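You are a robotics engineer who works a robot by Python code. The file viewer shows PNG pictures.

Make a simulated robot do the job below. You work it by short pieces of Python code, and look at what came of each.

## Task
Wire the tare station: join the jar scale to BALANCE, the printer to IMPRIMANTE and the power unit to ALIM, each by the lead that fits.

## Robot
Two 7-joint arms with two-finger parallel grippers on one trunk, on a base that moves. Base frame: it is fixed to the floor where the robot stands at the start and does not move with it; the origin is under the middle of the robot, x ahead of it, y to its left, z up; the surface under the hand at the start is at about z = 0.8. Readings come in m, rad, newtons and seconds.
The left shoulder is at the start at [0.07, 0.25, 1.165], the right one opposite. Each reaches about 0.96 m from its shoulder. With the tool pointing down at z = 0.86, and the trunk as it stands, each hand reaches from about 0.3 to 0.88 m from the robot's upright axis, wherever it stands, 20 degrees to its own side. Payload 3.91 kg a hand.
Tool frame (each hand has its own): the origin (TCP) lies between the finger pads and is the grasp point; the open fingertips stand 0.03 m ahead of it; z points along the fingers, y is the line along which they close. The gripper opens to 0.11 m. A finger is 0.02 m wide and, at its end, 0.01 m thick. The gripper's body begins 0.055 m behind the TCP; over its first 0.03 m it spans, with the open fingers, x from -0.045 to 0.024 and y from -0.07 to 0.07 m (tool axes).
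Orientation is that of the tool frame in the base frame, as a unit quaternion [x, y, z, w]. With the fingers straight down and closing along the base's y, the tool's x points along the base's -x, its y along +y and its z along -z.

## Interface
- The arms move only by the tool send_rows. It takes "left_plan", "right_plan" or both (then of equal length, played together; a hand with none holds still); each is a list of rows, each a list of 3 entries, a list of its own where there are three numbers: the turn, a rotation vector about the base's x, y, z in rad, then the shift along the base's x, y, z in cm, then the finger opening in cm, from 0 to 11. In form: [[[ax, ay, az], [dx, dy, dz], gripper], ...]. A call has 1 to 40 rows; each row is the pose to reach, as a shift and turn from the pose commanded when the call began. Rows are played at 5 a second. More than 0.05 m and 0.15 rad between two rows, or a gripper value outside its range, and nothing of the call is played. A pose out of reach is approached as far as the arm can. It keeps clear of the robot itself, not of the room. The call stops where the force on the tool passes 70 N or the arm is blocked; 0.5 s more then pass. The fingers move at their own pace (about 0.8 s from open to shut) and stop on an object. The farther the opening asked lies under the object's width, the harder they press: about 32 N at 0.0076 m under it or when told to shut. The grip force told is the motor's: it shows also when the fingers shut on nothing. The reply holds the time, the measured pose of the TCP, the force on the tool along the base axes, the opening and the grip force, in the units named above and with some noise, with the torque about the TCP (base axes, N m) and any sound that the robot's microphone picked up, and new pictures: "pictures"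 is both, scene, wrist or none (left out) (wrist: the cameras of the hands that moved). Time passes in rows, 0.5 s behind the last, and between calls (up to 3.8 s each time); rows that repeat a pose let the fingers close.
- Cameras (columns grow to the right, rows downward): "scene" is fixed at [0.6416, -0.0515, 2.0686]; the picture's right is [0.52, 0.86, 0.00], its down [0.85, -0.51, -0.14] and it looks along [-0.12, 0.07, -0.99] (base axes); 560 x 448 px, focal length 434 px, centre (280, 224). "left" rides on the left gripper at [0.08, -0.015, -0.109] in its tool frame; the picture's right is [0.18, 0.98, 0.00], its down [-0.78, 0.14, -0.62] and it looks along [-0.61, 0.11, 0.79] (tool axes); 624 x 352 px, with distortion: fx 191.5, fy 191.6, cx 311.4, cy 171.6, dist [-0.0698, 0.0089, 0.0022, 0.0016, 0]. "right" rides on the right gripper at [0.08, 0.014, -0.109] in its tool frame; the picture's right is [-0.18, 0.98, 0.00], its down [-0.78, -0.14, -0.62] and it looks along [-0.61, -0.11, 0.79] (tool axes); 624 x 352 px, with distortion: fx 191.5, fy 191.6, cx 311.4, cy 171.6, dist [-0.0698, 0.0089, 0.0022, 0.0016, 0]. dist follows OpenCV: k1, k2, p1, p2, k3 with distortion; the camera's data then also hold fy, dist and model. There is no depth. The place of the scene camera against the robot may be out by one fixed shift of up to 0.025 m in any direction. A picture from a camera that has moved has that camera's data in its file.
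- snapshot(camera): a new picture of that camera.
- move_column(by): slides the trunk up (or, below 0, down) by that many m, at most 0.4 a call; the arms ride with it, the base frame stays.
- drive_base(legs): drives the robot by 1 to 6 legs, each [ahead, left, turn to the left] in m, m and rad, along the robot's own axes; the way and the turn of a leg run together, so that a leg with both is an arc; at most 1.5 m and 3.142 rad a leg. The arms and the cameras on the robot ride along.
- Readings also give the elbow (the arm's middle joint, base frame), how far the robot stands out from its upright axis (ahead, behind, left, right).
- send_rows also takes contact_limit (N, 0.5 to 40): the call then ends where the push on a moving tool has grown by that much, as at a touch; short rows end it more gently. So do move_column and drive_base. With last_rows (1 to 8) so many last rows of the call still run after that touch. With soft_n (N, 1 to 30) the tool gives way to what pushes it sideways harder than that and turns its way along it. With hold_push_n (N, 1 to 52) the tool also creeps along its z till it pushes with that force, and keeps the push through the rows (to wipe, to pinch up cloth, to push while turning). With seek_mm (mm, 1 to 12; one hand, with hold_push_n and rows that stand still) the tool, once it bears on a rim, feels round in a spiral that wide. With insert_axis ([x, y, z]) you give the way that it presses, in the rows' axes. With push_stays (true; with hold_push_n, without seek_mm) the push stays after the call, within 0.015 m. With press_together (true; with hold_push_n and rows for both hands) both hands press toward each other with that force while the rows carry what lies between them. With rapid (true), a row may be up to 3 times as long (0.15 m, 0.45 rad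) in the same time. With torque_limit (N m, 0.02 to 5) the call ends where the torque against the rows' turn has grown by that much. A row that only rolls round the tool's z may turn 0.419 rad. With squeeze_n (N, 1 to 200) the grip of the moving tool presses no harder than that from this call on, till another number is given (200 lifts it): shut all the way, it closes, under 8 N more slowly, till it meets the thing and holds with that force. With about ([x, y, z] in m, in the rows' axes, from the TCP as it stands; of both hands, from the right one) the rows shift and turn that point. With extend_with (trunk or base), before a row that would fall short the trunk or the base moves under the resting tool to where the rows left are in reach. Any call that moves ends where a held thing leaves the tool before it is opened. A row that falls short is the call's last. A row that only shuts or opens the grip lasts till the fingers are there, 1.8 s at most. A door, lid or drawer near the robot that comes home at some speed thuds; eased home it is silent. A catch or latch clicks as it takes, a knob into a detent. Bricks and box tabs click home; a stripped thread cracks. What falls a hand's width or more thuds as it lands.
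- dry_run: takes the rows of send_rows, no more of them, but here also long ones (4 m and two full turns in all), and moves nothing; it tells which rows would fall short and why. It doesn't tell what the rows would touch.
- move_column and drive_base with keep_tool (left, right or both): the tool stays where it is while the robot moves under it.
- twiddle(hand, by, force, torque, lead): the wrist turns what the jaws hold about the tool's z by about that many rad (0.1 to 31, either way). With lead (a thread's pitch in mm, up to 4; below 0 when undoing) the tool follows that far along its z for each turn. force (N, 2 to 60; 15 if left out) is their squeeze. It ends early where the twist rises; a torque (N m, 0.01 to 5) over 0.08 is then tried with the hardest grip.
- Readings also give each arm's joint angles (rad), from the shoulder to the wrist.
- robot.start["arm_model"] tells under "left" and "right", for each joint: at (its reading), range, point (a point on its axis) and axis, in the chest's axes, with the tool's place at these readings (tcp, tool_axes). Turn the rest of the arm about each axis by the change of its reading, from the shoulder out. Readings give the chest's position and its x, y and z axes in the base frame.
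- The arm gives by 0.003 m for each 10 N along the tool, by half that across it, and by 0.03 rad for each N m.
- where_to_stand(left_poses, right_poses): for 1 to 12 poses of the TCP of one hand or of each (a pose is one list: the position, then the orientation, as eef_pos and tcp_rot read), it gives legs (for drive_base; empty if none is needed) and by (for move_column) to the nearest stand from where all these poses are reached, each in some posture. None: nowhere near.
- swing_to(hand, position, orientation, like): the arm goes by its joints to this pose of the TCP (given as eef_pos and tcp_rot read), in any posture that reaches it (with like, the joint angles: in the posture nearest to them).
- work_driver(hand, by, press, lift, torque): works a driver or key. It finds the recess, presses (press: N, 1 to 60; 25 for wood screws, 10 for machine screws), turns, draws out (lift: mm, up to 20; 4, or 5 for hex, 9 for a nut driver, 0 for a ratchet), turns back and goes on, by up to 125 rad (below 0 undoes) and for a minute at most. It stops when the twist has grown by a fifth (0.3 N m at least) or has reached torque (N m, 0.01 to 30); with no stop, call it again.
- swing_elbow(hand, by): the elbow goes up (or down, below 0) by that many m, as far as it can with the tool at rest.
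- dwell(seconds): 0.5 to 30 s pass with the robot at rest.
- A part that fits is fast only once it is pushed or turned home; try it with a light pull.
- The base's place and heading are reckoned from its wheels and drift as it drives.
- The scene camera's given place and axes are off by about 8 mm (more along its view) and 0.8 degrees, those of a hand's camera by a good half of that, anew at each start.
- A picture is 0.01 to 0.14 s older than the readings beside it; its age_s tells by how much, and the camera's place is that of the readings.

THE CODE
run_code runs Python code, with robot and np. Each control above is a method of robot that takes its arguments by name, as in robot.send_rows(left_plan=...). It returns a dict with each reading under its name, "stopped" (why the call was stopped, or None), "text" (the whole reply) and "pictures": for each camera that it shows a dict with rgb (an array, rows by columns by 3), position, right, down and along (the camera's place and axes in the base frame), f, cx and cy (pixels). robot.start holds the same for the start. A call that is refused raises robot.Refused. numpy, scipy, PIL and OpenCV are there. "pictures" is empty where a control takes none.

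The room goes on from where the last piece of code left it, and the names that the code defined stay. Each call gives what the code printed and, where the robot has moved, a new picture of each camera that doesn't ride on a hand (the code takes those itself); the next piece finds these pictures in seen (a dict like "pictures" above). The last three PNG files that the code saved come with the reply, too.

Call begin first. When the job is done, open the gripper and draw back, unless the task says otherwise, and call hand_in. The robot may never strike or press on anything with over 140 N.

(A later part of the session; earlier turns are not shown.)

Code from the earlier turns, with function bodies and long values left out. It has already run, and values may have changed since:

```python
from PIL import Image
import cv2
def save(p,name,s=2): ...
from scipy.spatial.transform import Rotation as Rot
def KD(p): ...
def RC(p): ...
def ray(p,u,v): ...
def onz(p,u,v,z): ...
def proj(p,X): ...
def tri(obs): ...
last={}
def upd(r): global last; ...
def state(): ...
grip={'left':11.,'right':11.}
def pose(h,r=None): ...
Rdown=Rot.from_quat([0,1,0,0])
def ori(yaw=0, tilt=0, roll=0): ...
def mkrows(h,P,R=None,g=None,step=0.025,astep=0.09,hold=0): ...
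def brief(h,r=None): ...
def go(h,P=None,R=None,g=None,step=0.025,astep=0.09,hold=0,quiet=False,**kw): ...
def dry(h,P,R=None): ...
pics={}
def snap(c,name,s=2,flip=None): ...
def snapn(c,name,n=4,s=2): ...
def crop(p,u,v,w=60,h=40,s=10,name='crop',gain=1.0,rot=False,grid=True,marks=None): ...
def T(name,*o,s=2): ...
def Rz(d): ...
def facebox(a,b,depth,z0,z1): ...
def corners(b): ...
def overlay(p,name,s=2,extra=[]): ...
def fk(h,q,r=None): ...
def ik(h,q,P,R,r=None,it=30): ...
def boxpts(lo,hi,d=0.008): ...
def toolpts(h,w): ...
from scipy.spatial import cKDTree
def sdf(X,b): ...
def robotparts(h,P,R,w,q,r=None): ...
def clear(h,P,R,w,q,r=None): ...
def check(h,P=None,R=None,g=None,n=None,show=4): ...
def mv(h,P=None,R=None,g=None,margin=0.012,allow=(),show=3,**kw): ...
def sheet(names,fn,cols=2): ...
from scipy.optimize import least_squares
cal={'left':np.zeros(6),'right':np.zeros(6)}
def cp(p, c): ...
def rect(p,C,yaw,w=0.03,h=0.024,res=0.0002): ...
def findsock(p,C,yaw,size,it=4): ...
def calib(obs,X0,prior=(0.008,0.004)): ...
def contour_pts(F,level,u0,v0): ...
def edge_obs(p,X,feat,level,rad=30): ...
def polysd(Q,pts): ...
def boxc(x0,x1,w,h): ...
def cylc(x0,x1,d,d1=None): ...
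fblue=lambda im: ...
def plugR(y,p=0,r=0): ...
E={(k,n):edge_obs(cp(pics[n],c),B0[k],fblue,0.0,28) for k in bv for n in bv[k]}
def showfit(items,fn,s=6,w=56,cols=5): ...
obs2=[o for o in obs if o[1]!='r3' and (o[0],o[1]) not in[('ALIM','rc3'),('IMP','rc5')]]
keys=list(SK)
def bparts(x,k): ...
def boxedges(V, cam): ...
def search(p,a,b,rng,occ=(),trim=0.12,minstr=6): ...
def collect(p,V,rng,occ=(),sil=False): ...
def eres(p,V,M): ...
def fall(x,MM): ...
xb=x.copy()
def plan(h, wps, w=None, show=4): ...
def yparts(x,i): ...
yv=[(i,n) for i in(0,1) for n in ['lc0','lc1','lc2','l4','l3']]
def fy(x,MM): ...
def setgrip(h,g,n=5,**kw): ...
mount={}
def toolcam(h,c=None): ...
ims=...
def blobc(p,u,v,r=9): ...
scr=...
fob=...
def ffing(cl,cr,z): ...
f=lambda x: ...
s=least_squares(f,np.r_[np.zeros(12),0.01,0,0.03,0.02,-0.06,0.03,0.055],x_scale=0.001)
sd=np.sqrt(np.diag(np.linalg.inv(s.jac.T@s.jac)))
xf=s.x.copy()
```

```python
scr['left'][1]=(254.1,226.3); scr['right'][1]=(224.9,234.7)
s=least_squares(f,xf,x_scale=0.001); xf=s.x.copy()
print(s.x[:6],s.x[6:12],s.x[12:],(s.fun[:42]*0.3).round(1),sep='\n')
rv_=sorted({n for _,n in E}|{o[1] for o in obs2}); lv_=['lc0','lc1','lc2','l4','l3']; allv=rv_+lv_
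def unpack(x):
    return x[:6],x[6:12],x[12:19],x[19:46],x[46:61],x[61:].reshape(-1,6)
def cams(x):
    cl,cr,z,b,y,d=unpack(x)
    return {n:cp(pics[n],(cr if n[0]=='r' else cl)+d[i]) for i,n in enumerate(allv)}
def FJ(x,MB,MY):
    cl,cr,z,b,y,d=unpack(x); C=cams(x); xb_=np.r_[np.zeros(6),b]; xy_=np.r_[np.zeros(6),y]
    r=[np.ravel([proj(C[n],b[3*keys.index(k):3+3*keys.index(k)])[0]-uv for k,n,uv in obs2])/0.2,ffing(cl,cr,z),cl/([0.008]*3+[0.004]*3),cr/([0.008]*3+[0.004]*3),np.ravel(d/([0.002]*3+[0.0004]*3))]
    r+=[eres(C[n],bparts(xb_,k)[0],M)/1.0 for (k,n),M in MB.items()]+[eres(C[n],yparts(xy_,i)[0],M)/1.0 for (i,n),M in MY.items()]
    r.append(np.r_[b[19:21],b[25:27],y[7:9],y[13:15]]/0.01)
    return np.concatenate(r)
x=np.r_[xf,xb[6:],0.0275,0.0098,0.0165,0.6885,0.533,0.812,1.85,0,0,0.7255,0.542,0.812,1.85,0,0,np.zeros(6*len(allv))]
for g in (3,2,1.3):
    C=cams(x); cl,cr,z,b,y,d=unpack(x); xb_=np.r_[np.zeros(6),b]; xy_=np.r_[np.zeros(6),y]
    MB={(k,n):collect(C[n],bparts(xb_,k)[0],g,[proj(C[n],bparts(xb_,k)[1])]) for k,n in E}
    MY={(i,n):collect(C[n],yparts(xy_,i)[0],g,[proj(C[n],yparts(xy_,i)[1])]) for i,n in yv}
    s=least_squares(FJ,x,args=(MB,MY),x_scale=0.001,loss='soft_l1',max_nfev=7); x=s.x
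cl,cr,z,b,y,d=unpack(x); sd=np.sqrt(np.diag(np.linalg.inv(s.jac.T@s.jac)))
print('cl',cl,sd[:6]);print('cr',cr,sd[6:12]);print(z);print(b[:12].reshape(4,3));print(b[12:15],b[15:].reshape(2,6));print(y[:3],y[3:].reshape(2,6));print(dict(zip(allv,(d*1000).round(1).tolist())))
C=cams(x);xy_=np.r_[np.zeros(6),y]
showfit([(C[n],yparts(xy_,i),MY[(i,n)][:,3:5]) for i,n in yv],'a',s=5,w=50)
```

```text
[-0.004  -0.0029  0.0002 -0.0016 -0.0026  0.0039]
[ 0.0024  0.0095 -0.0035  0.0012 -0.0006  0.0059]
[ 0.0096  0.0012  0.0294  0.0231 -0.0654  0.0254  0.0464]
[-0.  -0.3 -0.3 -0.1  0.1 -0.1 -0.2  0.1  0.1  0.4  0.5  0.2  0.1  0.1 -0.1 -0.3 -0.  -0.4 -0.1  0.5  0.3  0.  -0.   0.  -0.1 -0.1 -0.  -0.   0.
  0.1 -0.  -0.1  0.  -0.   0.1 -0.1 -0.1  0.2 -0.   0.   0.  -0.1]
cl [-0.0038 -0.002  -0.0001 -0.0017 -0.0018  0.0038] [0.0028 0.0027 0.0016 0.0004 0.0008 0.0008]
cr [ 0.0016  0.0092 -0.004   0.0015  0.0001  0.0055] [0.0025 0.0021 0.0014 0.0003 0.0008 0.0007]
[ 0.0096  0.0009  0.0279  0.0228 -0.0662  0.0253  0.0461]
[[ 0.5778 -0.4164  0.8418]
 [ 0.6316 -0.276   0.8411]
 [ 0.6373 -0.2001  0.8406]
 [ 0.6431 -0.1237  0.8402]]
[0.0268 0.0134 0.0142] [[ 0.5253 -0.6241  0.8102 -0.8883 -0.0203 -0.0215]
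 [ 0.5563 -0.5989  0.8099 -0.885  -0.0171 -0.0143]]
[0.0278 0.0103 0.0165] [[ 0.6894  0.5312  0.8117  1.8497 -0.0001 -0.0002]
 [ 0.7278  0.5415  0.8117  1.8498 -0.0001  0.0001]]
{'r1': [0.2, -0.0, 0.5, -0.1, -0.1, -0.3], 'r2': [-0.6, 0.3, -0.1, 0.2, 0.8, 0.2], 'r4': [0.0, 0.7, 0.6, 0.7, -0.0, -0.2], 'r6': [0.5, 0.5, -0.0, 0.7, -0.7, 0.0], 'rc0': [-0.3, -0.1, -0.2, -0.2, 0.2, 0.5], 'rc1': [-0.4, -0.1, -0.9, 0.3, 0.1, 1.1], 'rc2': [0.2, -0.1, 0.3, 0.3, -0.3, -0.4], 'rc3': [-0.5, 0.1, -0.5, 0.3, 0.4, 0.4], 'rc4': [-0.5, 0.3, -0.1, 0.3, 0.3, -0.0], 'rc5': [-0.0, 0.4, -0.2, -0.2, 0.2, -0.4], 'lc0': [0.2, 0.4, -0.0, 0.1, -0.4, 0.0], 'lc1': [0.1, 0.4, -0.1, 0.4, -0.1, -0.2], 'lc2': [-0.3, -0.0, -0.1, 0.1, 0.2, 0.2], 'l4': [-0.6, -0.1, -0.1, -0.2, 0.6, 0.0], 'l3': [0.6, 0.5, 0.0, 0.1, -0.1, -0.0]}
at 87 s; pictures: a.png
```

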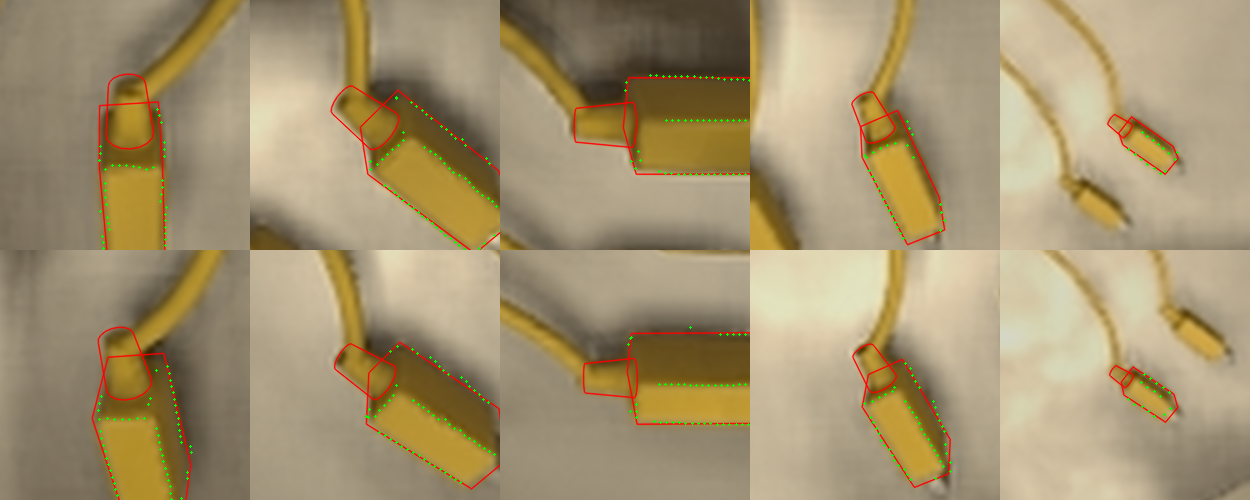

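```python
cal['left']=(cl+xf[:6])/2; cal['right']=(cr+xf[6:12])/2
SOCK=dict(zip(keys,b[:12].reshape(4,3)))
PB=b[15:].reshape(2,6).copy(); PY=y[3:].reshape(2,6).copy()
DIM={'blue':(0.0268,0.0134,0.0145,0.012,0.008,0.012),'yellow':(0.0278,0.0102,0.0165,0.009,0.0045,0.012)}
def look(h,name,n=4,s=0):
    upd(robot.dwell(seconds=0.5))
    p=cp(snapn(h,name,n,s),cal[h]); pics[name+'c']=p; return p
def fine(h,P,R,tol=0.0004,atol=0.004,it=4,**kw):
    for i in range(it):
        p,r=pose(h); e=np.linalg.norm(P-p); a=(R*r.inv()).magnitude()
        if e<tol and a<atol: break
        rr=go(h,P,R,hold=2,quiet=True,**kw)
        if rr['stopped']: break
    p,r=pose(h); print(h,'fine: err mm',((P-p)*1000).round(1),'rot',(R*r.inv()).as_rotvec().round(3),'F',last[h+'_wrist_force'],'n',i)
def parts(kind,P,R):
    L,W,H,tl,tw,th=DIM[kind]
    return [P+R.apply(v) for v in (boxc(-L/2,L/2,W,H),cylc(-L/2-0.01,-L/2,0.006,0.008),boxc(L/2,L/2+tl,tw,th))]
def fingerboxes(h):
    P,R=pose(h); w=last[h+'_width']/2+0.001
    return [P+R.apply(np.array([[x_,s_*y_,z_] for x_ in(-0.01,0.01) for y_ in ys for z_ in zs])) for s_ in(-1,1) for ys,zs in(((w,w+0.009),(-0.055,0.029)),((w,w+0.014),(-0.055,0.0)))]
def fitplug(kind,cams_,P,R,hands=(),free=(0,1,2,3,4,5),sig=(0.005,0.005,0.005,0.1,0.1,0.1),rngs=(3,2,1.3),fn='a',w=64,s=9,tip=False):
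    # params in the plug's own frame
    sig=np.array(sig,float); P0,R0=np.array(P,float),R
    def pr(x): return P0+R0.apply(x[:3]),R0*Rot.from_rotvec(x[3:])
    x=np.zeros(6)
    for g in rngs:
        pa=parts(kind,*pr(x)); Ms=[]
        for p in cams_:
            occ=[proj(p,pa[1])]+[proj(p,f_) for f_ in p.get('occ',[])]
            Ms.append(collect(p,pa[0],g,occ))
        fun=lambda x:np.concatenate([eres(p,parts(kind,*pr(x))[0],M)/0.5 for p,M in zip(cams_,Ms)]+[x/sig])
        s_=least_squares(fun,x,x_scale=0.001,loss='soft_l1'); x=s_.x
    print('fit d(mm)',(x[:3]*1000).round(1),'rot',x[3:].round(3),'n',[len(M) for M in Ms],'rms px',(np.sqrt(np.mean(s_.fun[:-6]**2))*0.5).round(2))
    if fn: showfit([(p,parts(kind,*pr(x)),M[:,3:5]) for p,M in zip(cams_,Ms)],fn,s=s,w=w,cols=min(2,len(cams_)))
    return pr(x)
def grasp_pose(P,R,xg,theta,depth):
    # fingertip centre at xg along the plug, 'depth' beyond the plug's axis
    Rt=R*ori(0,theta)
    return P+R.apply([xg,0,0])+Rt.apply([0,0,depth-0.03]),Rt
Pp,Rp=PB[1,:3],plugR(PB[1,3])
G,RG=grasp_pose(Pp,Rp,-0.0084,0,0.006)
print(G)
plan('right',[(G+[0,0,0.08],RG),(G,RG)],w=0.032)
Pp,Rp=PB[0,:3],plugR(PB[0,3])
G,RG=grasp_pose(Pp,Rp,-0.0084,0,0.006)
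plan('right',[(G+[0,0,0.08],RG),(G,RG)],w=0.032)
dry('right',G,RG)
```

```text
[ 0.551  -0.5924  0.8339]
[ 0.551  -0.5924  0.9139] [('finger-scale', 24, 0.8), ('body-scale', 83, 1.0), ('finger-table', 84, 1.0), ('cam-scale', 130, 1.0)] e0.000 [-0.99  2.24  0.11  1.44  2.27 -0.75  0.83]
[ 0.551  -0.5924  0.8339] [('body-scale', 3, 1.0), ('finger-table', 4, 1.0), ('finger-scale', 36, 0.4), ('cam-scale', 54, 1.0)] e0.026 [-1.15  2.32  0.05  1.38  2.41 -0.55  0.77]
[ 0.52   -0.6176  0.9142] [('finger-scale', 54, 0.8), ('finger-table', 84, 1.0), ('body-scale', 87, 1.0), ('cam-scale', 142, 1.0)] e0.000 [-0.91  2.17  0.03  1.48  2.23 -0.74  0.8 ]
[ 0.52   -0.6176  0.8342] [('finger-table', 4, 1.0), ('body-scale', 30, 1.0), ('finger-scale', 67, 0.4), ('cam-scale', 78, 1.0)] e0.003 [-1.15  2.29 -0.    1.39  2.52 -0.55  0.63]
every row is in reach
at 87 s; pictures: scene
```

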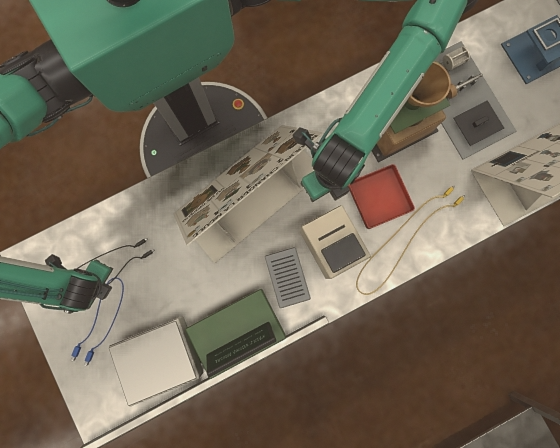

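```python
mv('right',G+[0,0,0.08],RG,g=3.2)
mv('right',G+[0,0,0.022],RG,step=0.015)
fine('right',G+[0,0,0.022],RG)
p=look('right','rp1'); p['occ']=fingerboxes('right')
P1,R1=fitplug('blue',[p],Pp,Rp,sig=(0.004,0.004,0.0003,0.01,0.01,0.1),w=90,s=9)
```

```text
clr [('finger-scale', 46, 0.8), ('finger-table', 84, 1.0), ('body-scale', 87, 1.0)] ikerr 0.000 q [-0.91  2.17  0.03  1.48  2.23 -0.74  0.8 ]
right t 90.6 pos [ 0.5201 -0.62    0.9151] z [-0.006 -0.004 -1.   ] y [ 0.777  0.629 -0.007] F [-0.1, 0.3, -1.2] T [-0.02, 0.02, 0.01] w 0.0319 gf 0.0 stop None
  clr [('finger-table', 26, 1.0), ('body-scale', 39, 1.0), ('finger-scale', 67, 1.0)] ikerr 0.000 q [-1.12  2.17  0.14  1.4   2.24 -0.67  0.79]
right t 92.0 pos [ 0.5199 -0.6147  0.8546] z [ 0.004  0.    -1.   ] y [0.778 0.628 0.004] F [0.0, 0.3, -0.8] T [-0.02, -0.03, 0.0] w 0.0319 gf 0.0 stop None
right fine: err mm [-0.4  0.9  3. ] rot [ 0.004  0.003 -0.004] F [-0.4, -0.1, 0.4] n 3
fit d(mm) [-1.4 -0.5  0. ] rot [ 0.002 -0.006 -0.   ] n [64] rms px 0.15
at 96 s; pictures: scene, a.png
```

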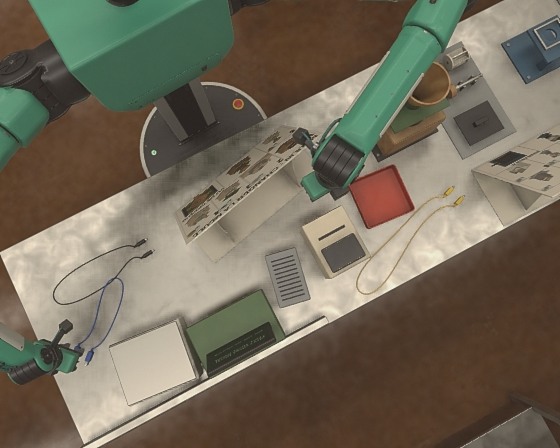

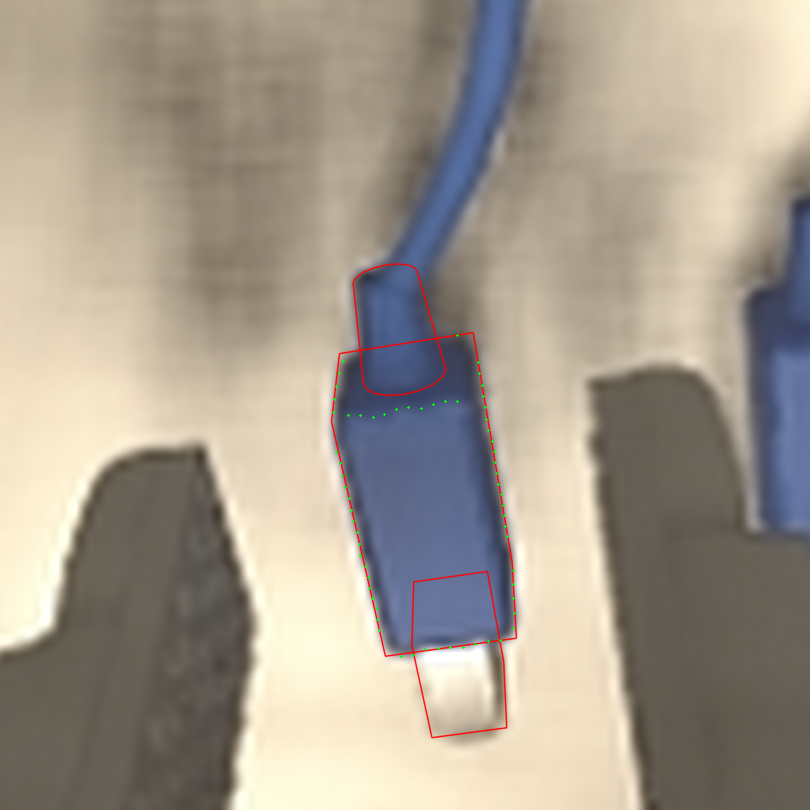

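```python
def step(h,d=(0,0,0),rv=(0,0,0),n=1,hold=2,**kw):
    d=np.array(d,float);rv=np.array(rv,float)
    rows=[[list(rv*k/n),list(d*100*k/n),float(grip[h])] for k in range(1,n+1)]
    return upd(robot.send_rows(**{h+'_plan':rows+[rows[-1]]*hold},**kw))
def pr_(h): print(last['time_s'],last[h+'_eef_pos'],last[h+'_joint angles'],last['chest position'])
pr_('right')
for d in [(0,0,0),(0,0,0),(0,0,0.002),(0,0,0),(0,0,0.002),(0,0,-0.001),(0,0,-0.001),(0,0.001,0),(0,0.001,0),(0,-0.001,0),(0,-0.001,0)]:
    step('right',d); print(d,end=' '); pr_('right')
upd(robot.dwell(seconds=1));pr_('right')
```

```text
96.1 [0.5205, -0.6187, 0.8534] [-1.107, 2.162, 0.136, 1.417, 2.217, -0.658, 0.806] [0.0041, -0.0021, 1.2474]
(0, 0, 0) 96.8 [0.5204, -0.6187, 0.8534] [-1.107, 2.162, 0.136, 1.417, 2.217, -0.658, 0.806] [0.0041, -0.0021, 1.2474]
(0, 0, 0) 97.5 [0.5204, -0.6187, 0.8534] [-1.107, 2.162, 0.136, 1.417, 2.217, -0.658, 0.806] [0.0041, -0.0021, 1.2474]
(0, 0, 0.002) 98.2 [0.5195, -0.6185, 0.8566] [-1.1, 2.162, 0.134, 1.419, 2.217, -0.663, 0.806] [0.0041, -0.002, 1.2474]
(0, 0, 0) 98.9 [0.5195, -0.6185, 0.8565] [-1.1, 2.162, 0.134, 1.419, 2.217, -0.661, 0.806] [0.0041, -0.0021, 1.2474]
(0, 0, 0.002) 99.6 [0.52, -0.6179, 0.8592] [-1.091, 2.161, 0.129, 1.426, 2.211, -0.663, 0.81] [0.0041, -0.0021, 1.2474]
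(0, 0, -0.001) 100.6 [0.5201, -0.6182, 0.8578] [-1.096, 2.162, 0.134, 1.421, 2.215, -0.665, 0.808] [0.0041, -0.002, 1.2474]
(0, 0, -0.001) 101.3 [0.5196, -0.619, 0.8565] [-1.1, 2.161, 0.134, 1.419, 2.215, -0.663, 0.806] [0.0041, -0.0021, 1.2474]
(0, 0.001, 0) 102.0 [0.5203, -0.617, 0.8567] [-1.096, 2.169, 0.124, 1.422, 2.227, -0.654, 0.803] [0.0041, -0.002, 1.2469]
(0, 0.001, 0) 102.7 [0.5194, -0.616, 0.8575] [-1.096, 2.171, 0.122, 1.424, 2.227, -0.653, 0.805] [0.0041, -0.002, 1.247]
(0, -0.001, 0) 103.4 [0.5194, -0.6161, 0.8575] [-1.096, 2.171, 0.122, 1.424, 2.227, -0.653, 0.805] [0.0041, -0.0021, 1.247]
(0, -0.001, 0) 104.3 [0.5212, -0.6175, 0.8557] [-1.1, 2.169, 0.126, 1.421, 2.229, -0.654, 0.803] [0.0041, -0.002, 1.247]
105.3 [0.5213, -0.6175, 0.8558] [-1.1, 2.169, 0.126, 1.421, 2.229, -0.654, 0.803] [0.0041, -0.0021, 1.247]
at 105 s; pictures: scene
```

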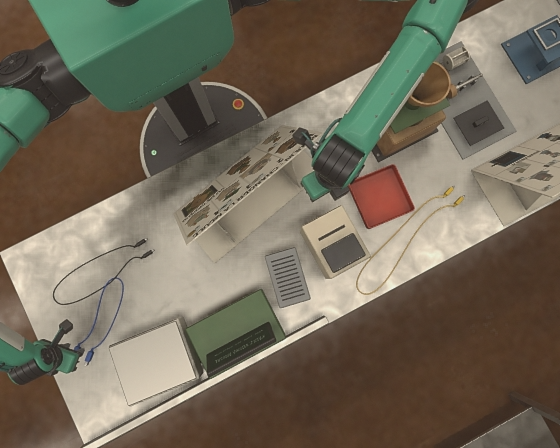

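```python
def meas(h,r=None):
    r=r or last
    return np.array(r[h+'_eef_pos'],float),Rot.from_quat(r[h+'_tcp_rot'])
cmd={h:meas(h) for h in('left','right')}
cmd['right']=(np.array([0.5203,-0.6181,0.8559]),cmd['right'][1])
def pose(h,r=None): return cmd[h] if r is None else meas(h,r)
def sync(h,a):
    p,r=cmd[h];pm,rm=meas(h)
    if np.linalg.norm(pm-p)>0.005 or (rm*r.inv()).magnitude()>0.03: a=1
    cmd[h]=(p+a*(pm-p),Rot.from_rotvec(a*(rm*r.inv()).as_rotvec())*r)
def play(plans,a=0.0,**kw):
    r=upd(robot.send_rows(**{h+'_plan':rows for h,rows in plans.items()},**kw))
    for h,rows in plans.items():
        p,R=cmd[h]; cmd[h]=(p+np.array(rows[-1][1])/100,Rot.from_rotvec(rows[-1][0])*R); grip[h]=rows[-1][2]
        sync(h,1.0 if (r['stopped'] or 'out of reach' in r['text'] or 'hold_push_n' in kw or 'soft_n' in kw) else a)
    return r
def brief(h,r=None):
    r=r or last
    p,R=meas(h,r)
    print(h,'t',r['time_s'],'pos',p,'cmd-meas',((cmd[h][0]-p)*1000).round(1),'F',r[h+'_wrist_force'],'T',r[h+'_wrist_torque'],'w',r[h+'_width'],'gf',r[h+'_gripper_force'],'stop',r['stopped'])
    for l in r['text'].split('\n'):
        if any(k in l for k in('sound','heard','click','thud','microphone')): print('   >>',l)
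def go(h,P=None,R=None,g=None,step=0.025,astep=0.09,hold=0,quiet=False,a=0.25,**kw):
    r=play({h:mkrows(h,P,R,g,step,astep,hold)},a,**kw)
    if not quiet or r['stopped']: brief(h)
    return r
def step(h,d=(0,0,0),rv=(0,0,0),n=1,hold=1,g=None,**kw):
    d=np.array(d,float);rv=np.array(rv,float); g=grip[h] if g is None else g
    rows=[[list(rv*k/n),list(d*100*k/n),float(g)] for k in range(1,n+1)]
    return play({h:rows+[rows[-1]]*hold},**kw)
def toolfromcam(h,p):
    # tool pose consistent with this (corrected) picture
    tc=toolcam(h); Rt=Rot.from_matrix(RC(p)@RC(tc).T); return p['position']-Rt.apply(tc['position']),Rt
def fingerboxes(h,PR=None):
    P,R=PR or pose(h); w=last[h+'_width']/2+0.001
    return [P+R.apply(np.array([[x_,s_*y_,z_] for x_ in(-0.01,0.01) for y_ in ys for z_ in zs])) for s_ in(-1,1) for ys,zs in(((w,w+0.009),(-0.055,0.029)),((w,w+0.014),(-0.055,0.0)))]
def look(h,name,n=4,s=0):
    upd(robot.dwell(seconds=0.5))
    p=cp(snapn(h,name,n,s),cal[h]); p['tool']=toolfromcam(h,p); p['occ']=fingerboxes(h,p['tool']); p['cmd']=cmd[h]; pics[name+'c']=p; return p
G,RG=grasp_pose(P1,Rp,-0.0084,0,0.006)
go('right',G+[0,0,0.008],RG,step=0.008,a=0)
step('right',[0,0,-0.016],n=16,hold=0,contact_limit=3); brief('right'); print(last['text'])
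```

```text
right t 106.1 pos [ 0.5163 -0.6177  0.843 ] cmd-meas [ 2.4  0.9 -0.8] F [0.5, 0.6, -0.2] T [-0.02, -0.01, 0.01] w 0.0319 gf 0.0 stop None
right t 108.7 pos [ 0.5196 -0.6179  0.8353] cmd-meas [0. 0. 0.] F [0.3, 1.0, -0.3] T [0.01, 0.01, -0.01] w 0.0319 gf 0.0 stop None
time_s: 108.7
left_eef_pos: [0.5305, 0.159, 1.1515]
left_tcp_rot: [-0.001, 1.0, 0.002, 0.0]
left_wrist_force: [0.1, 0.3, -0.4]
left_wrist_torque: [0.0, -0.01, -0.03]
left_width: 0.0502
left_gripper_force: 0.1
left_joint angles: [2.042, 0.686, -1.895, 1.922, -1.239, 1.438, -1.986]
left_elbow: [0.3573, 0.4877, 1.3865]
right_eef_pos: [0.5196, -0.6179, 0.8353]
right_tcp_rot: [0.432, 0.902, -0.001, 0.003]
right_wrist_force: [0.3, 1.0, -0.3]
right_wrist_torque: [0.01, 0.01, -0.01]
right_width: 0.0319
right_gripper_force: 0.0
right_joint angles: [-1.145, 2.271, 0.012, 1.4, 2.47, -0.548, 0.667]
right_elbow: [0.311, -0.5552, 1.3323]
right hand out of reach, approached as far as the arm can: row 11 (row 11: joint 1 at its end (1 is at the shoulder); short by 0.004 m and 0.017 rad)
right joints allow a turn about the tool's z of: [2.443, -3.665]
trunk travel left (down, up): [-0.682, 0.258]
robot x, y, heading: [-0.0027, 0.0015, -0.003]
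stands out: [0.581, 0.29, 0.565, 0.672]
chest position: [0.0045, -0.0008, 1.2441]
chest axes: [[1.0, 0.0, -0.0037], [0.0, 1.0, 0.0011], [0.0037, -0.0011, 1.0]]
stops so far: 1, the hardest at 94 N
at 109 s; pictures: scene
```

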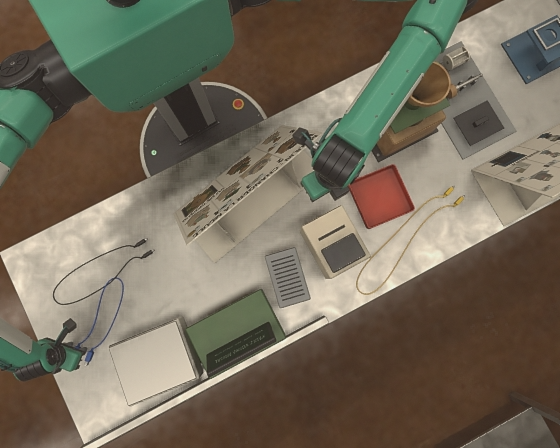

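```python
step('right',[0,0,0.025],n=2); brief('right'); sync('right',1)
r=upd(robot.move_column(by=-0.08,keep_tool='both')); brief('right');brief('left'); print(last['right_joint angles'],last['left_joint angles'],last['chest position'])
sync('right',1);sync('left',1)
check('left');check('right',G,RG)
```

```text
right t 109.7 pos [ 0.5214 -0.6171  0.8601] cmd-meas [-1.8 -0.8  0.2] F [-0.8, 0.0, 0.7] T [0.01, -0.03, -0.02] w 0.0319 gf 0.1 stop None
right t 111.5 pos [ 0.5204 -0.6192  0.8627] cmd-meas [ 1.   2.1 -2.6] F [0.3, 0.9, -0.8] T [0.0, 0.02, -0.04] w 0.0319 gf 0.1 stop None
left t 111.5 pos [0.5301 0.159  1.1516] cmd-meas [-0.2 -0.8 -0.7] F [0.8, 0.3, -0.8] T [0.01, 0.02, -0.03] w 0.0502 gf 0.1 stop None
[-0.817, 2.255, -0.103, 1.517, 2.372, -0.703, 0.735] [2.145, 0.672, -1.831, 1.848, -1.121, 1.56, -2.028] [0.0046, -0.0012, 1.1677]
  clr [('finger-sign', 109, 1.0), ('body-sign', 159, 1.0), ('finger-gusset', 171, 1.0), ('cam-sign', 183, 1.0)] ikerr 0.000 q [ 2.14  0.66 -1.84  1.84 -1.12  1.56 -2.03]
  clr [('finger-table', 4, 1.0), ('body-scale', 30, 1.0), ('finger-scale', 67, 1.0), ('cam-scale', 78, 1.0)] ikerr 0.000 q [-0.92  2.24 -0.05  1.48  2.38 -0.68  0.72]
at 112 s; pictures: scene
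```

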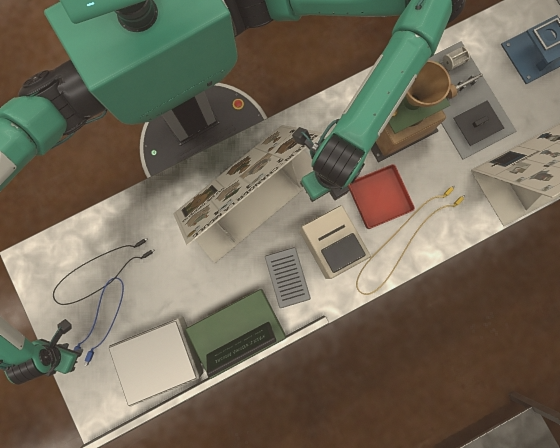

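```python
go('right',G+[0,0,0.006],RG,step=0.008,hold=2)
step('right',[0,0,-0.014],n=14,hold=0,contact_limit=3); brief('right')
ztouch=last['right_eef_pos'][2]
step('right',[0,0,0.003],hold=2); brief('right')
p=look('right','rp2')
P2,R2=fitplug('blue',[p],P1,Rp,sig=(0.004,0.004,0.0003,0.01,0.01,0.1),w=80,s=9)
Pt,Rt=p['tool']; print('plug in tool',Rt.inv().apply(P2-Pt),Rt.inv().apply(R2.apply([1,0,0])))
```

```text
right t 112.6 pos [ 0.5171 -0.6166  0.838 ] cmd-meas [ 1.2 -0.2  1.7] F [-0.4, -0.7, 0.2] T [0.0, 0.01, -0.01] w 0.0319 gf 0.0 stop None
right t 115.4 pos [ 0.519  -0.6164  0.8303] cmd-meas [0. 0. 0.] F [-0.1, -0.2, 1.8] T [0.0, -0.03, -0.03] w 0.0319 gf 0.2 stop stopped in row 11 (right hand): the force on the tool changed by as much as was asked; the commanded pose now lies on the row's line, as far along as the tool got
right t 116.0 pos [ 0.5188 -0.6144  0.8333] cmd-meas [ 0.2 -2.   0. ] F [0.0, 0.6, -0.1] T [0.0, 0.01, -0.01] w 0.0319 gf 0.1 stop None
fit d(mm) [-1.2 -0.  -0. ] rot [-0.002 -0.008  0.005] n [71] rms px 0.19
plug in tool [-0.0113 -0.0002  0.0222] [-1.      0.0003 -0.0099]
at 117 s; pictures: scene, a.png
```

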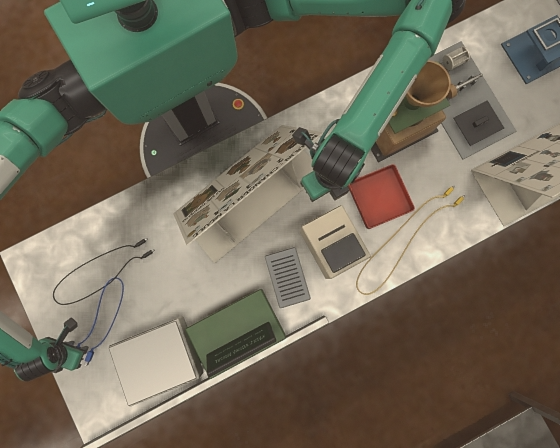

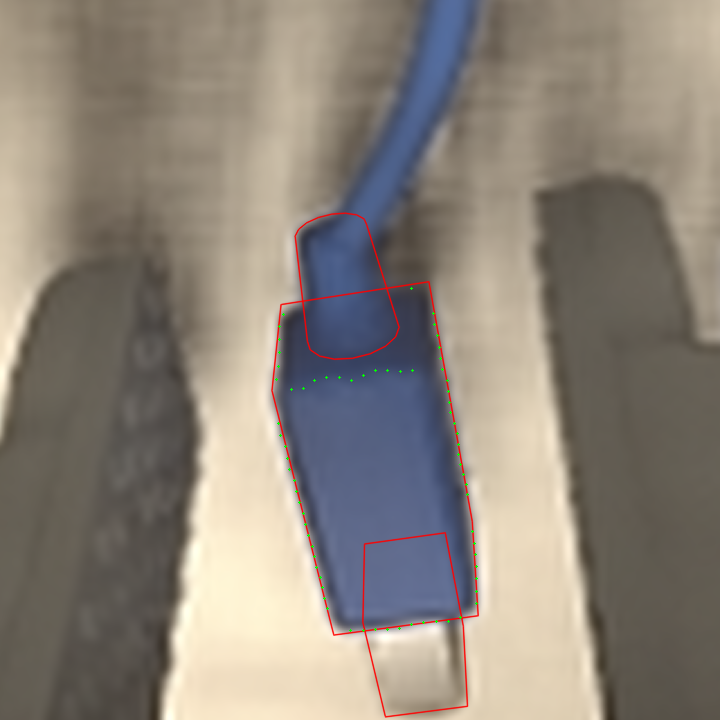

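```python
for h in cal: cal[h][3:]+=mount[h][1].inv().apply([0,0,0.0013])
ZT=0.8008
for k in SOCK: SOCK[k][2]-=0.0015
def setgrip(h,g,n=2,**kw):
    return play({h:[[[0,0,0],[0,0,0],float(g)]]*n},**kw)
step('right',Rp.apply([0.002,0,0]))
setgrip('right',0,4); brief('right')
step('right',[0,0,0.04],n=4); brief('right')
def tofr(p,P,R):
    Pt,Rt=p['tool']; return Rt.inv().apply(P-Pt),Rt.inv()*R
def fromfr(PR,rel): return PR[0]+PR[1].apply(rel[0]),PR[1]*rel[1]
p=look('right','rp3',s=2)
rel=(np.array([-0.0105,0,0.0245]),Rdown.inv())
P3,R3=fitplug('blue',[p],*fromfr(p['tool'],rel),sig=(0.003,0.001,0.001,0.02,0.02,0.02),w=80,s=9)
rel=tofr(p,P3,R3); print(rel[0],(rel[1]*Rdown).as_rotvec())
```

```text
right t 118.6 pos [ 0.5198 -0.6161  0.8314] cmd-meas [ 0.5 -1.9  1.9] F [-0.1, 0.0, 0.4] T [-0.02, -0.02, 0.01] w 0.013 gf 31.8 stop None
right t 120.1 pos [ 0.521  -0.6163  0.873 ] cmd-meas [-0.7 -1.7  0.3] F [-1.2, -0.1, -0.4] T [0.0, -0.03, -0.03] w 0.013 gf 32.9 stop None
fit d(mm) [0.8 0.4 0.3] rot [ 0.001 -0.015 -0.001] n [26] rms px 0.37
[-0.0113  0.0004  0.0242] [-0.0006 -0.0154  0.0006]
at 121 s; pictures: scene, rp3.png, a.png
```

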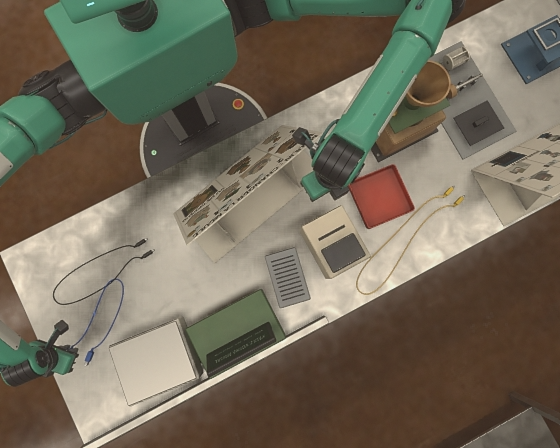

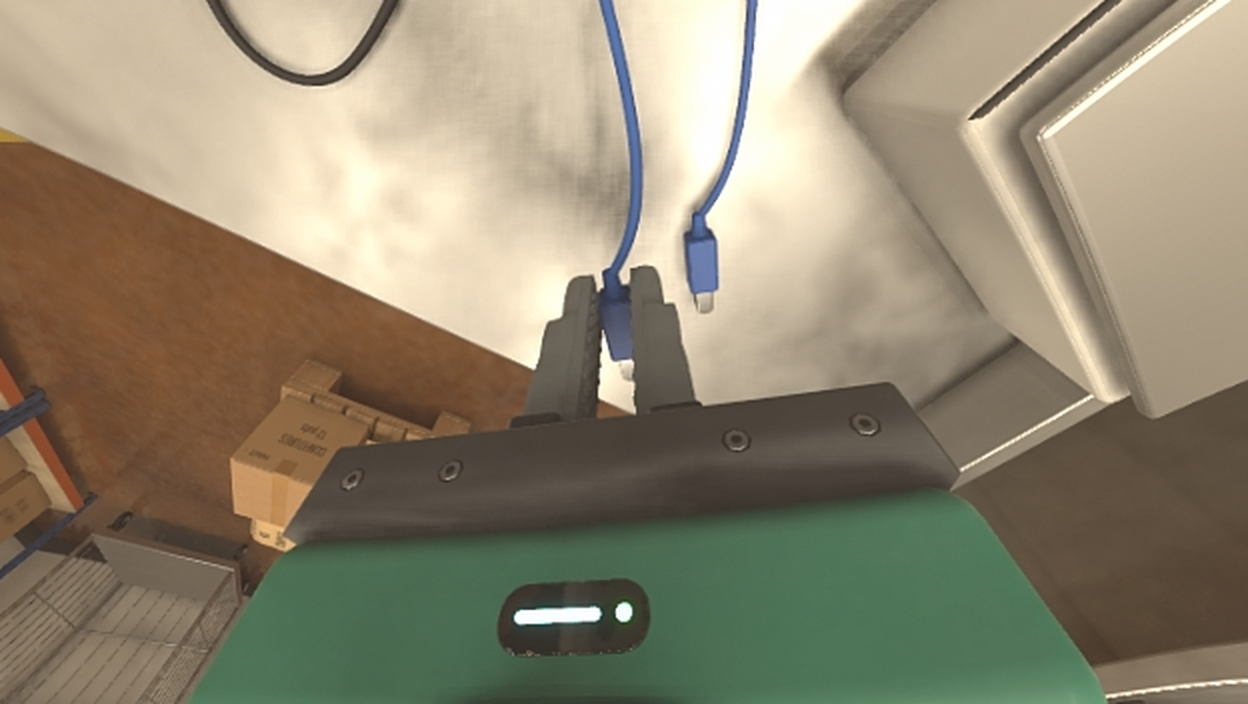

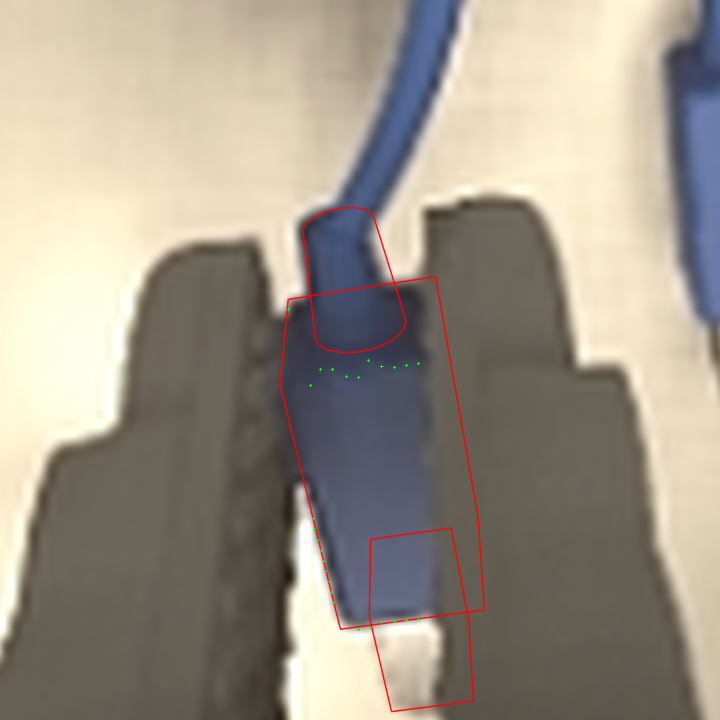

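```python
def toolfor(P,R,rel):
    Rt=R*rel[1].inv(); return P-Rt.apply(rel[0]),Rt
def handhand(PRl,wl,PRr,wr):
    A=toolpts('left',wl);B=toolpts('right',wr);o={}
    for a in A:
        t=cKDTree(PRl[0]+PRl[1].apply(A[a]))
        for b_ in B: o[a+'/'+b_]=round(float(t.query(PRr[0]+PRr[1].apply(B[b_]))[0].min())*1000)
    return sorted(o.items(),key=lambda x:x[1])[:4]
def axial(P,R,xtip,roll=0):
    # fixture hand facing the plug's tip; its fingertips at plug-x = xtip
    Rt=R*Rot.from_euler('x',roll,degrees=True)*ori(0,-90)
    return P+R.apply([xtip+0.03,0,0]),Rt
rel=(np.array([-0.0113,0,0.0242]),Rdown.inv())
PH=np.array([0.42,-0.42,0.99]); RH=plugR(np.radians(70),np.radians(-45))
TR=toolfor(PH,RH,rel); TL=axial(PH,RH,0.005); TLa=axial(PH,RH,0.06)
print(TR[0],TL[0],TL[1].as_matrix().T)
plan('right',[([0.48,-0.55,0.95],ori(-20,10)),([0.44,-0.47,0.98],ori(30,30)),TR])
plan('left',[([0.53,0.0,1.2],ori(20,-15)),([0.48,-0.25,1.17],ori(60,-40)),TLa,TL,axial(PH,RH,0.005,90)],w=0.03)
plan('left',[([0.53,0.0,1.2],ori(20,-15)),([0.48,-0.25,1.17],ori(60,-40)),TLa,TL,axial(PH,RH,0.005,-90)],w=0.03)
for ro in (0,45,90,-45,-90): print(ro,handhand(axial(PH,RH,0.005,ro),0.015,TR,0.03))
```

```text
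[ 0.4114 -0.4436  0.9991] [ 0.4285 -0.3967  1.0147] [[-0.2418 -0.6645  0.7071]
 [-0.9397  0.342   0.    ]
 [-0.2418 -0.6645 -0.7071]]
[ 0.48 -0.55  0.95] [('finger-table', 51, 0.1), ('body-scale', 55, 0.1), ('finger-scale', 62, 0.7), ('cam-scale', 116, 0.1)] e0.000 [-0.41  2.32 -0.29  1.91  2.07 -0.57  0.56]
[ 0.44 -0.47  0.98] [('finger-scale', 74, 0.1), ('finger-table', 120, 0.1), ('body-scale', 137, 0.1), ('body-table', 201, 0.1)] e0.000 [ 0.17  2.05 -0.59  2.18  1.96 -0.48 -0.3 ]
[ 0.4114 -0.4436  0.9991] [('finger-scale', 125, 0.1), ('finger-table', 151, 0.1), ('body-scale', 168, 1.0), ('cam-table', 193, 1.0)] e0.000 [ 0.67  1.85 -0.94  2.04  2.48 -0.92 -1.38]
[0.53 0.   1.2 ] [('finger-sign', 111, 0.1), ('body-sign', 163, 0.1), ('finger-gusset', 171, 0.1), ('cam-sign', 189, 0.1)] e0.000 [ 2.12  0.29 -1.78  1.48 -0.79  1.61 -1.65]
[ 0.48 -0.25  1.17] [('finger-sign', 78, 0.8), ('body-sign', 118, 1.0), ('finger-gusset', 149, 0.5), ('upper-sign', 167, 1.0)] e0.000 [ 2.01 -0.05 -1.75  1.33 -0.54  1.03 -0.95]
[ 0.4418 -0.3602  1.0536] [('body-sign', 77, 0.8), ('fore-sign', 84, 1.0), ('wrist-sign', 84, 1.0), ('finger-sign', 103, 0.2)] e0.000 [ 1.89 -0.28 -1.88  1.29 -0.6   0.63 -0.79]
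[ 0.4285 -0.3967  1.0147] [('fore-sign', 57, 1.0), ('wrist-sign', 72, 1.0), ('body-sign', 84, 0.4), ('upper-sign', 117, 1.0)] e0.000 [ 1.83 -0.39 -1.92  1.2  -0.61  0.6  -0.8 ]
[ 0.4285 -0.3967  1.0147] [('fore-sign', 58, 0.0), ('wrist-sign', 70, 0.3), ('body-sign', 79, 1.0), ('upper-sign', 119, 0.0)] e0.000 [ 1.86 -0.4  -1.95  1.19 -0.52  0.58  0.72]
[0.53 0.   1.2 ] [('finger-sign', 111, 0.1), ('body-sign', 163, 0.1), ('finger-gusset', 171, 0.1), ('cam-sign', 189, 0.1)] e0.000 [ 2.12  0.29 -1.78  1.48 -0.79  1.61 -1.65]
[ 0.48 -0.25  1.17] [('finger-sign', 78, 0.8), ('body-sign', 118, 1.0), ('finger-gusset', 149, 0.5), ('upper-sign', 167, 1.0)] e0.000 [ 2.01 -0.05 -1.75  1.33 -0.54  1.03 -0.95]
[ 0.4418 -0.3602  1.0536] [('body-sign', 77, 0.8), ('fore-sign', 84, 1.0), ('wrist-sign', 84, 1.0), ('finger-sign', 103, 0.2)] e0.000 [ 1.89 -0.28 -1.88  1.29 -0.6   0.63 -0.79]
[ 0.4285 -0.3967  1.0147] [('fore-sign', 57, 1.0), ('wrist-sign', 72, 1.0), ('body-sign', 84, 0.4), ('upper-sign', 117, 1.0)] e0.000 [ 1.83 -0.39 -1.92  1.2  -0.61  0.6  -0.8 ]
[ 0.4285 -0.3967  1.0147] [('fore-sign', 44, 1.0), ('upper-sign', 61, 1.0), ('wrist-sign', 73, 0.0), ('body-sign', 79, 0.6)] e0.000 [ 1.65 -0.35 -1.71  1.19 -1.04  0.74 -2.16]
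0 [('finger/finger', 7), ('finger/body', 67), ('body/body', 79), ('body/finger', 89)]
45 [('finger/finger', 6), ('finger/body', 53), ('body/body', 59), ('body/finger', 89)]
90 [('finger/finger', 8), ('finger/body', 54), ('body/body', 57), ('body/finger', 89)]
-45 [('finger/finger', 6), ('finger/body', 53), ('body/body', 59), ('body/finger', 89)]
-90 [('finger/finger', 8), ('finger/body', 54), ('body/body', 57), ('body/finger', 89)]
at 121 s; pictures: none, as the robot has not moved
```

```python
PH=np.array([0.42,-0.38,1.02])
TR=toolfor(PH,RH,rel); TL=axial(PH,RH,0.005); TLa=axial(PH,RH,0.06)
mv('right',[0.48,-0.55,0.95],ori(-20,10),step=0.018)
mv('right',[0.44,-0.47,0.98],ori(30,30),step=0.018)
mv('right',*TR,step=0.018)
mv('left',[0.53,0.0,1.2],ori(20,-15),g=4)
mv('left',[0.48,-0.24,1.19],ori(60,-40))
p=look('right','rp4',s=2)
```

```text
clr [('finger-table', 51, 0.1), ('body-scale', 55, 0.1), ('finger-scale', 62, 0.7)] ikerr 0.000 q [-0.41  2.32 -0.29  1.91  2.07 -0.57  0.56]
right t 122.5 pos [ 0.4791 -0.5485  0.9486] cmd-meas [ 0.7 -1.1  1. ] F [-0.4, 0.8, 0.3] T [-0.02, 0.01, 0.0] w 0.013 gf 31.8 stop None
  clr [('finger-scale', 74, 0.1), ('finger-table', 120, 0.1), ('body-scale', 136, 0.1)] ikerr 0.000 q [ 0.16  2.05 -0.59  2.18  1.96 -0.48 -0.3 ]
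right t 125.3 pos [ 0.4402 -0.4684  0.9784] cmd-meas [-0.1 -1.2  1.2] F [0.8, 0.2, -0.5] T [-0.01, 0.0, 0.01] w 0.013 gf 32.4 stop None
  clr [('finger-scale', 127, 0.1), ('finger-table', 152, 0.1), ('body-scale', 179, 0.1)] ikerr 0.000 q [ 0.63  1.85 -0.81  2.13  2.44 -0.9  -1.22]
right t 127.7 pos [ 0.4103 -0.405   1.03  ] cmd-meas [ 0.8  1.1 -0.7] F [-0.9, 0.0, 0.1] T [-0.02, 0.01, 0.03] w 0.013 gf 31.9 stop None
  clr [('finger-sign', 110, 0.1), ('body-sign', 163, 0.1), ('finger-gusset', 171, 0.1)] ikerr 0.000 q [ 2.12  0.28 -1.78  1.47 -0.79  1.61 -1.65]
left t 129.6 pos [0.529  0.0018 1.1992] cmd-meas [ 0.8 -1.4  0.6] F [1.1, 0.1, -0.7] T [0.02, -0.04, -0.03] w 0.0406 gf 0.0 stop None
  clr [('finger-sign', 93, 0.8), ('body-sign', 138, 1.0), ('finger-gusset', 156, 0.5)] ikerr 0.000 q [ 2.03 -0.03 -1.73  1.32 -0.54  1.06 -0.94]
left t 132.2 pos [ 0.4807 -0.2405  1.1912] cmd-meas [-0.5  0.4 -0.9] F [0.6, 0.5, 0.3] T [0.02, 0.0, 0.04] w 0.0406 gf 0.0 stop None
at 133 s; pictures: scene, rp4.png
```

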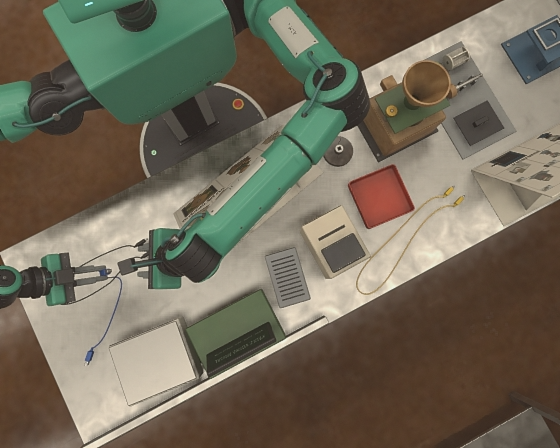

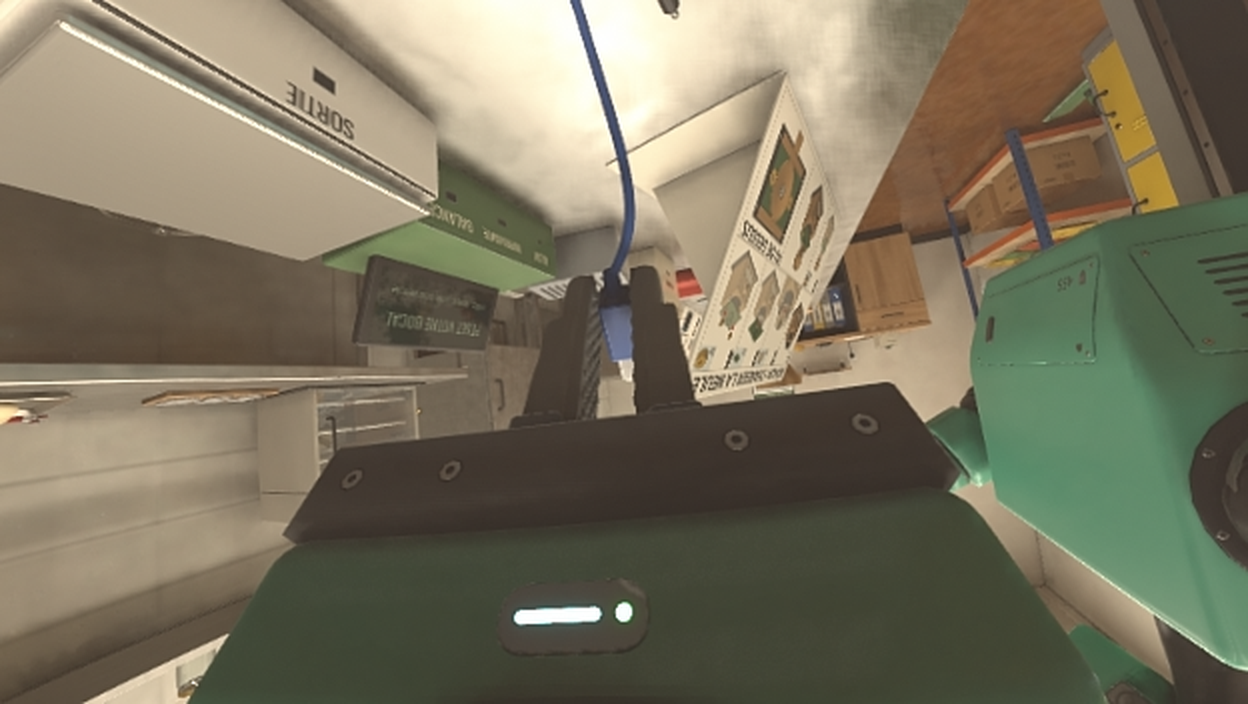

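```python
mv('left',*TLa,step=0.015)
mv('left',*axial(PH,RH,0.035),step=0.01,hold=1)
pl=look('left','lp1',s=2); prr=look('right','rp5')
Pp,Rp=fromfr(prr['tool'],rel)
pl['occ']+=prr['occ']
P4,R4=fitplug('blue',[pl],Pp,Rp,sig=(0.002,0.003,0.003,0.02,0.02,0.02),w=70,s=12,rngs=(4,3,2,1.3))
```

```text
clr [('body-sign', 68, 1.0), ('wrist-sign', 102, 1.0), ('finger-sign', 104, 0.8)] ikerr 0.000 q [ 1.95 -0.17 -1.86  1.42 -0.59  0.64 -0.77]
left t 135.8 pos [ 0.4421 -0.3187  1.0842] cmd-meas [-0.3 -1.1 -0.4] F [0.8, -0.2, -0.1] T [-0.03, 0.02, 0.01] w 0.0406 gf 0.1 stop None
  clr [('body-sign', 68, 0.3), ('wrist-sign', 85, 1.0), ('fore-sign', 93, 1.0)] ikerr 0.000 q [ 1.93 -0.22 -1.88  1.39 -0.59  0.61 -0.78]
left t 136.8 pos [ 0.4351 -0.3365  1.0649] cmd-meas [ 0.5 -0.2  0.8] F [0.2, -0.2, 0.3] T [-0.02, 0.01, -0.06] w 0.0406 gf 0.0 stop None
fit d(mm) [22.8 -2.2 10.7] rot [-0.085 -0.006  0.006] n [21] rms px 0.47
at 138 s; pictures: scene, lp1.png, a.png
```

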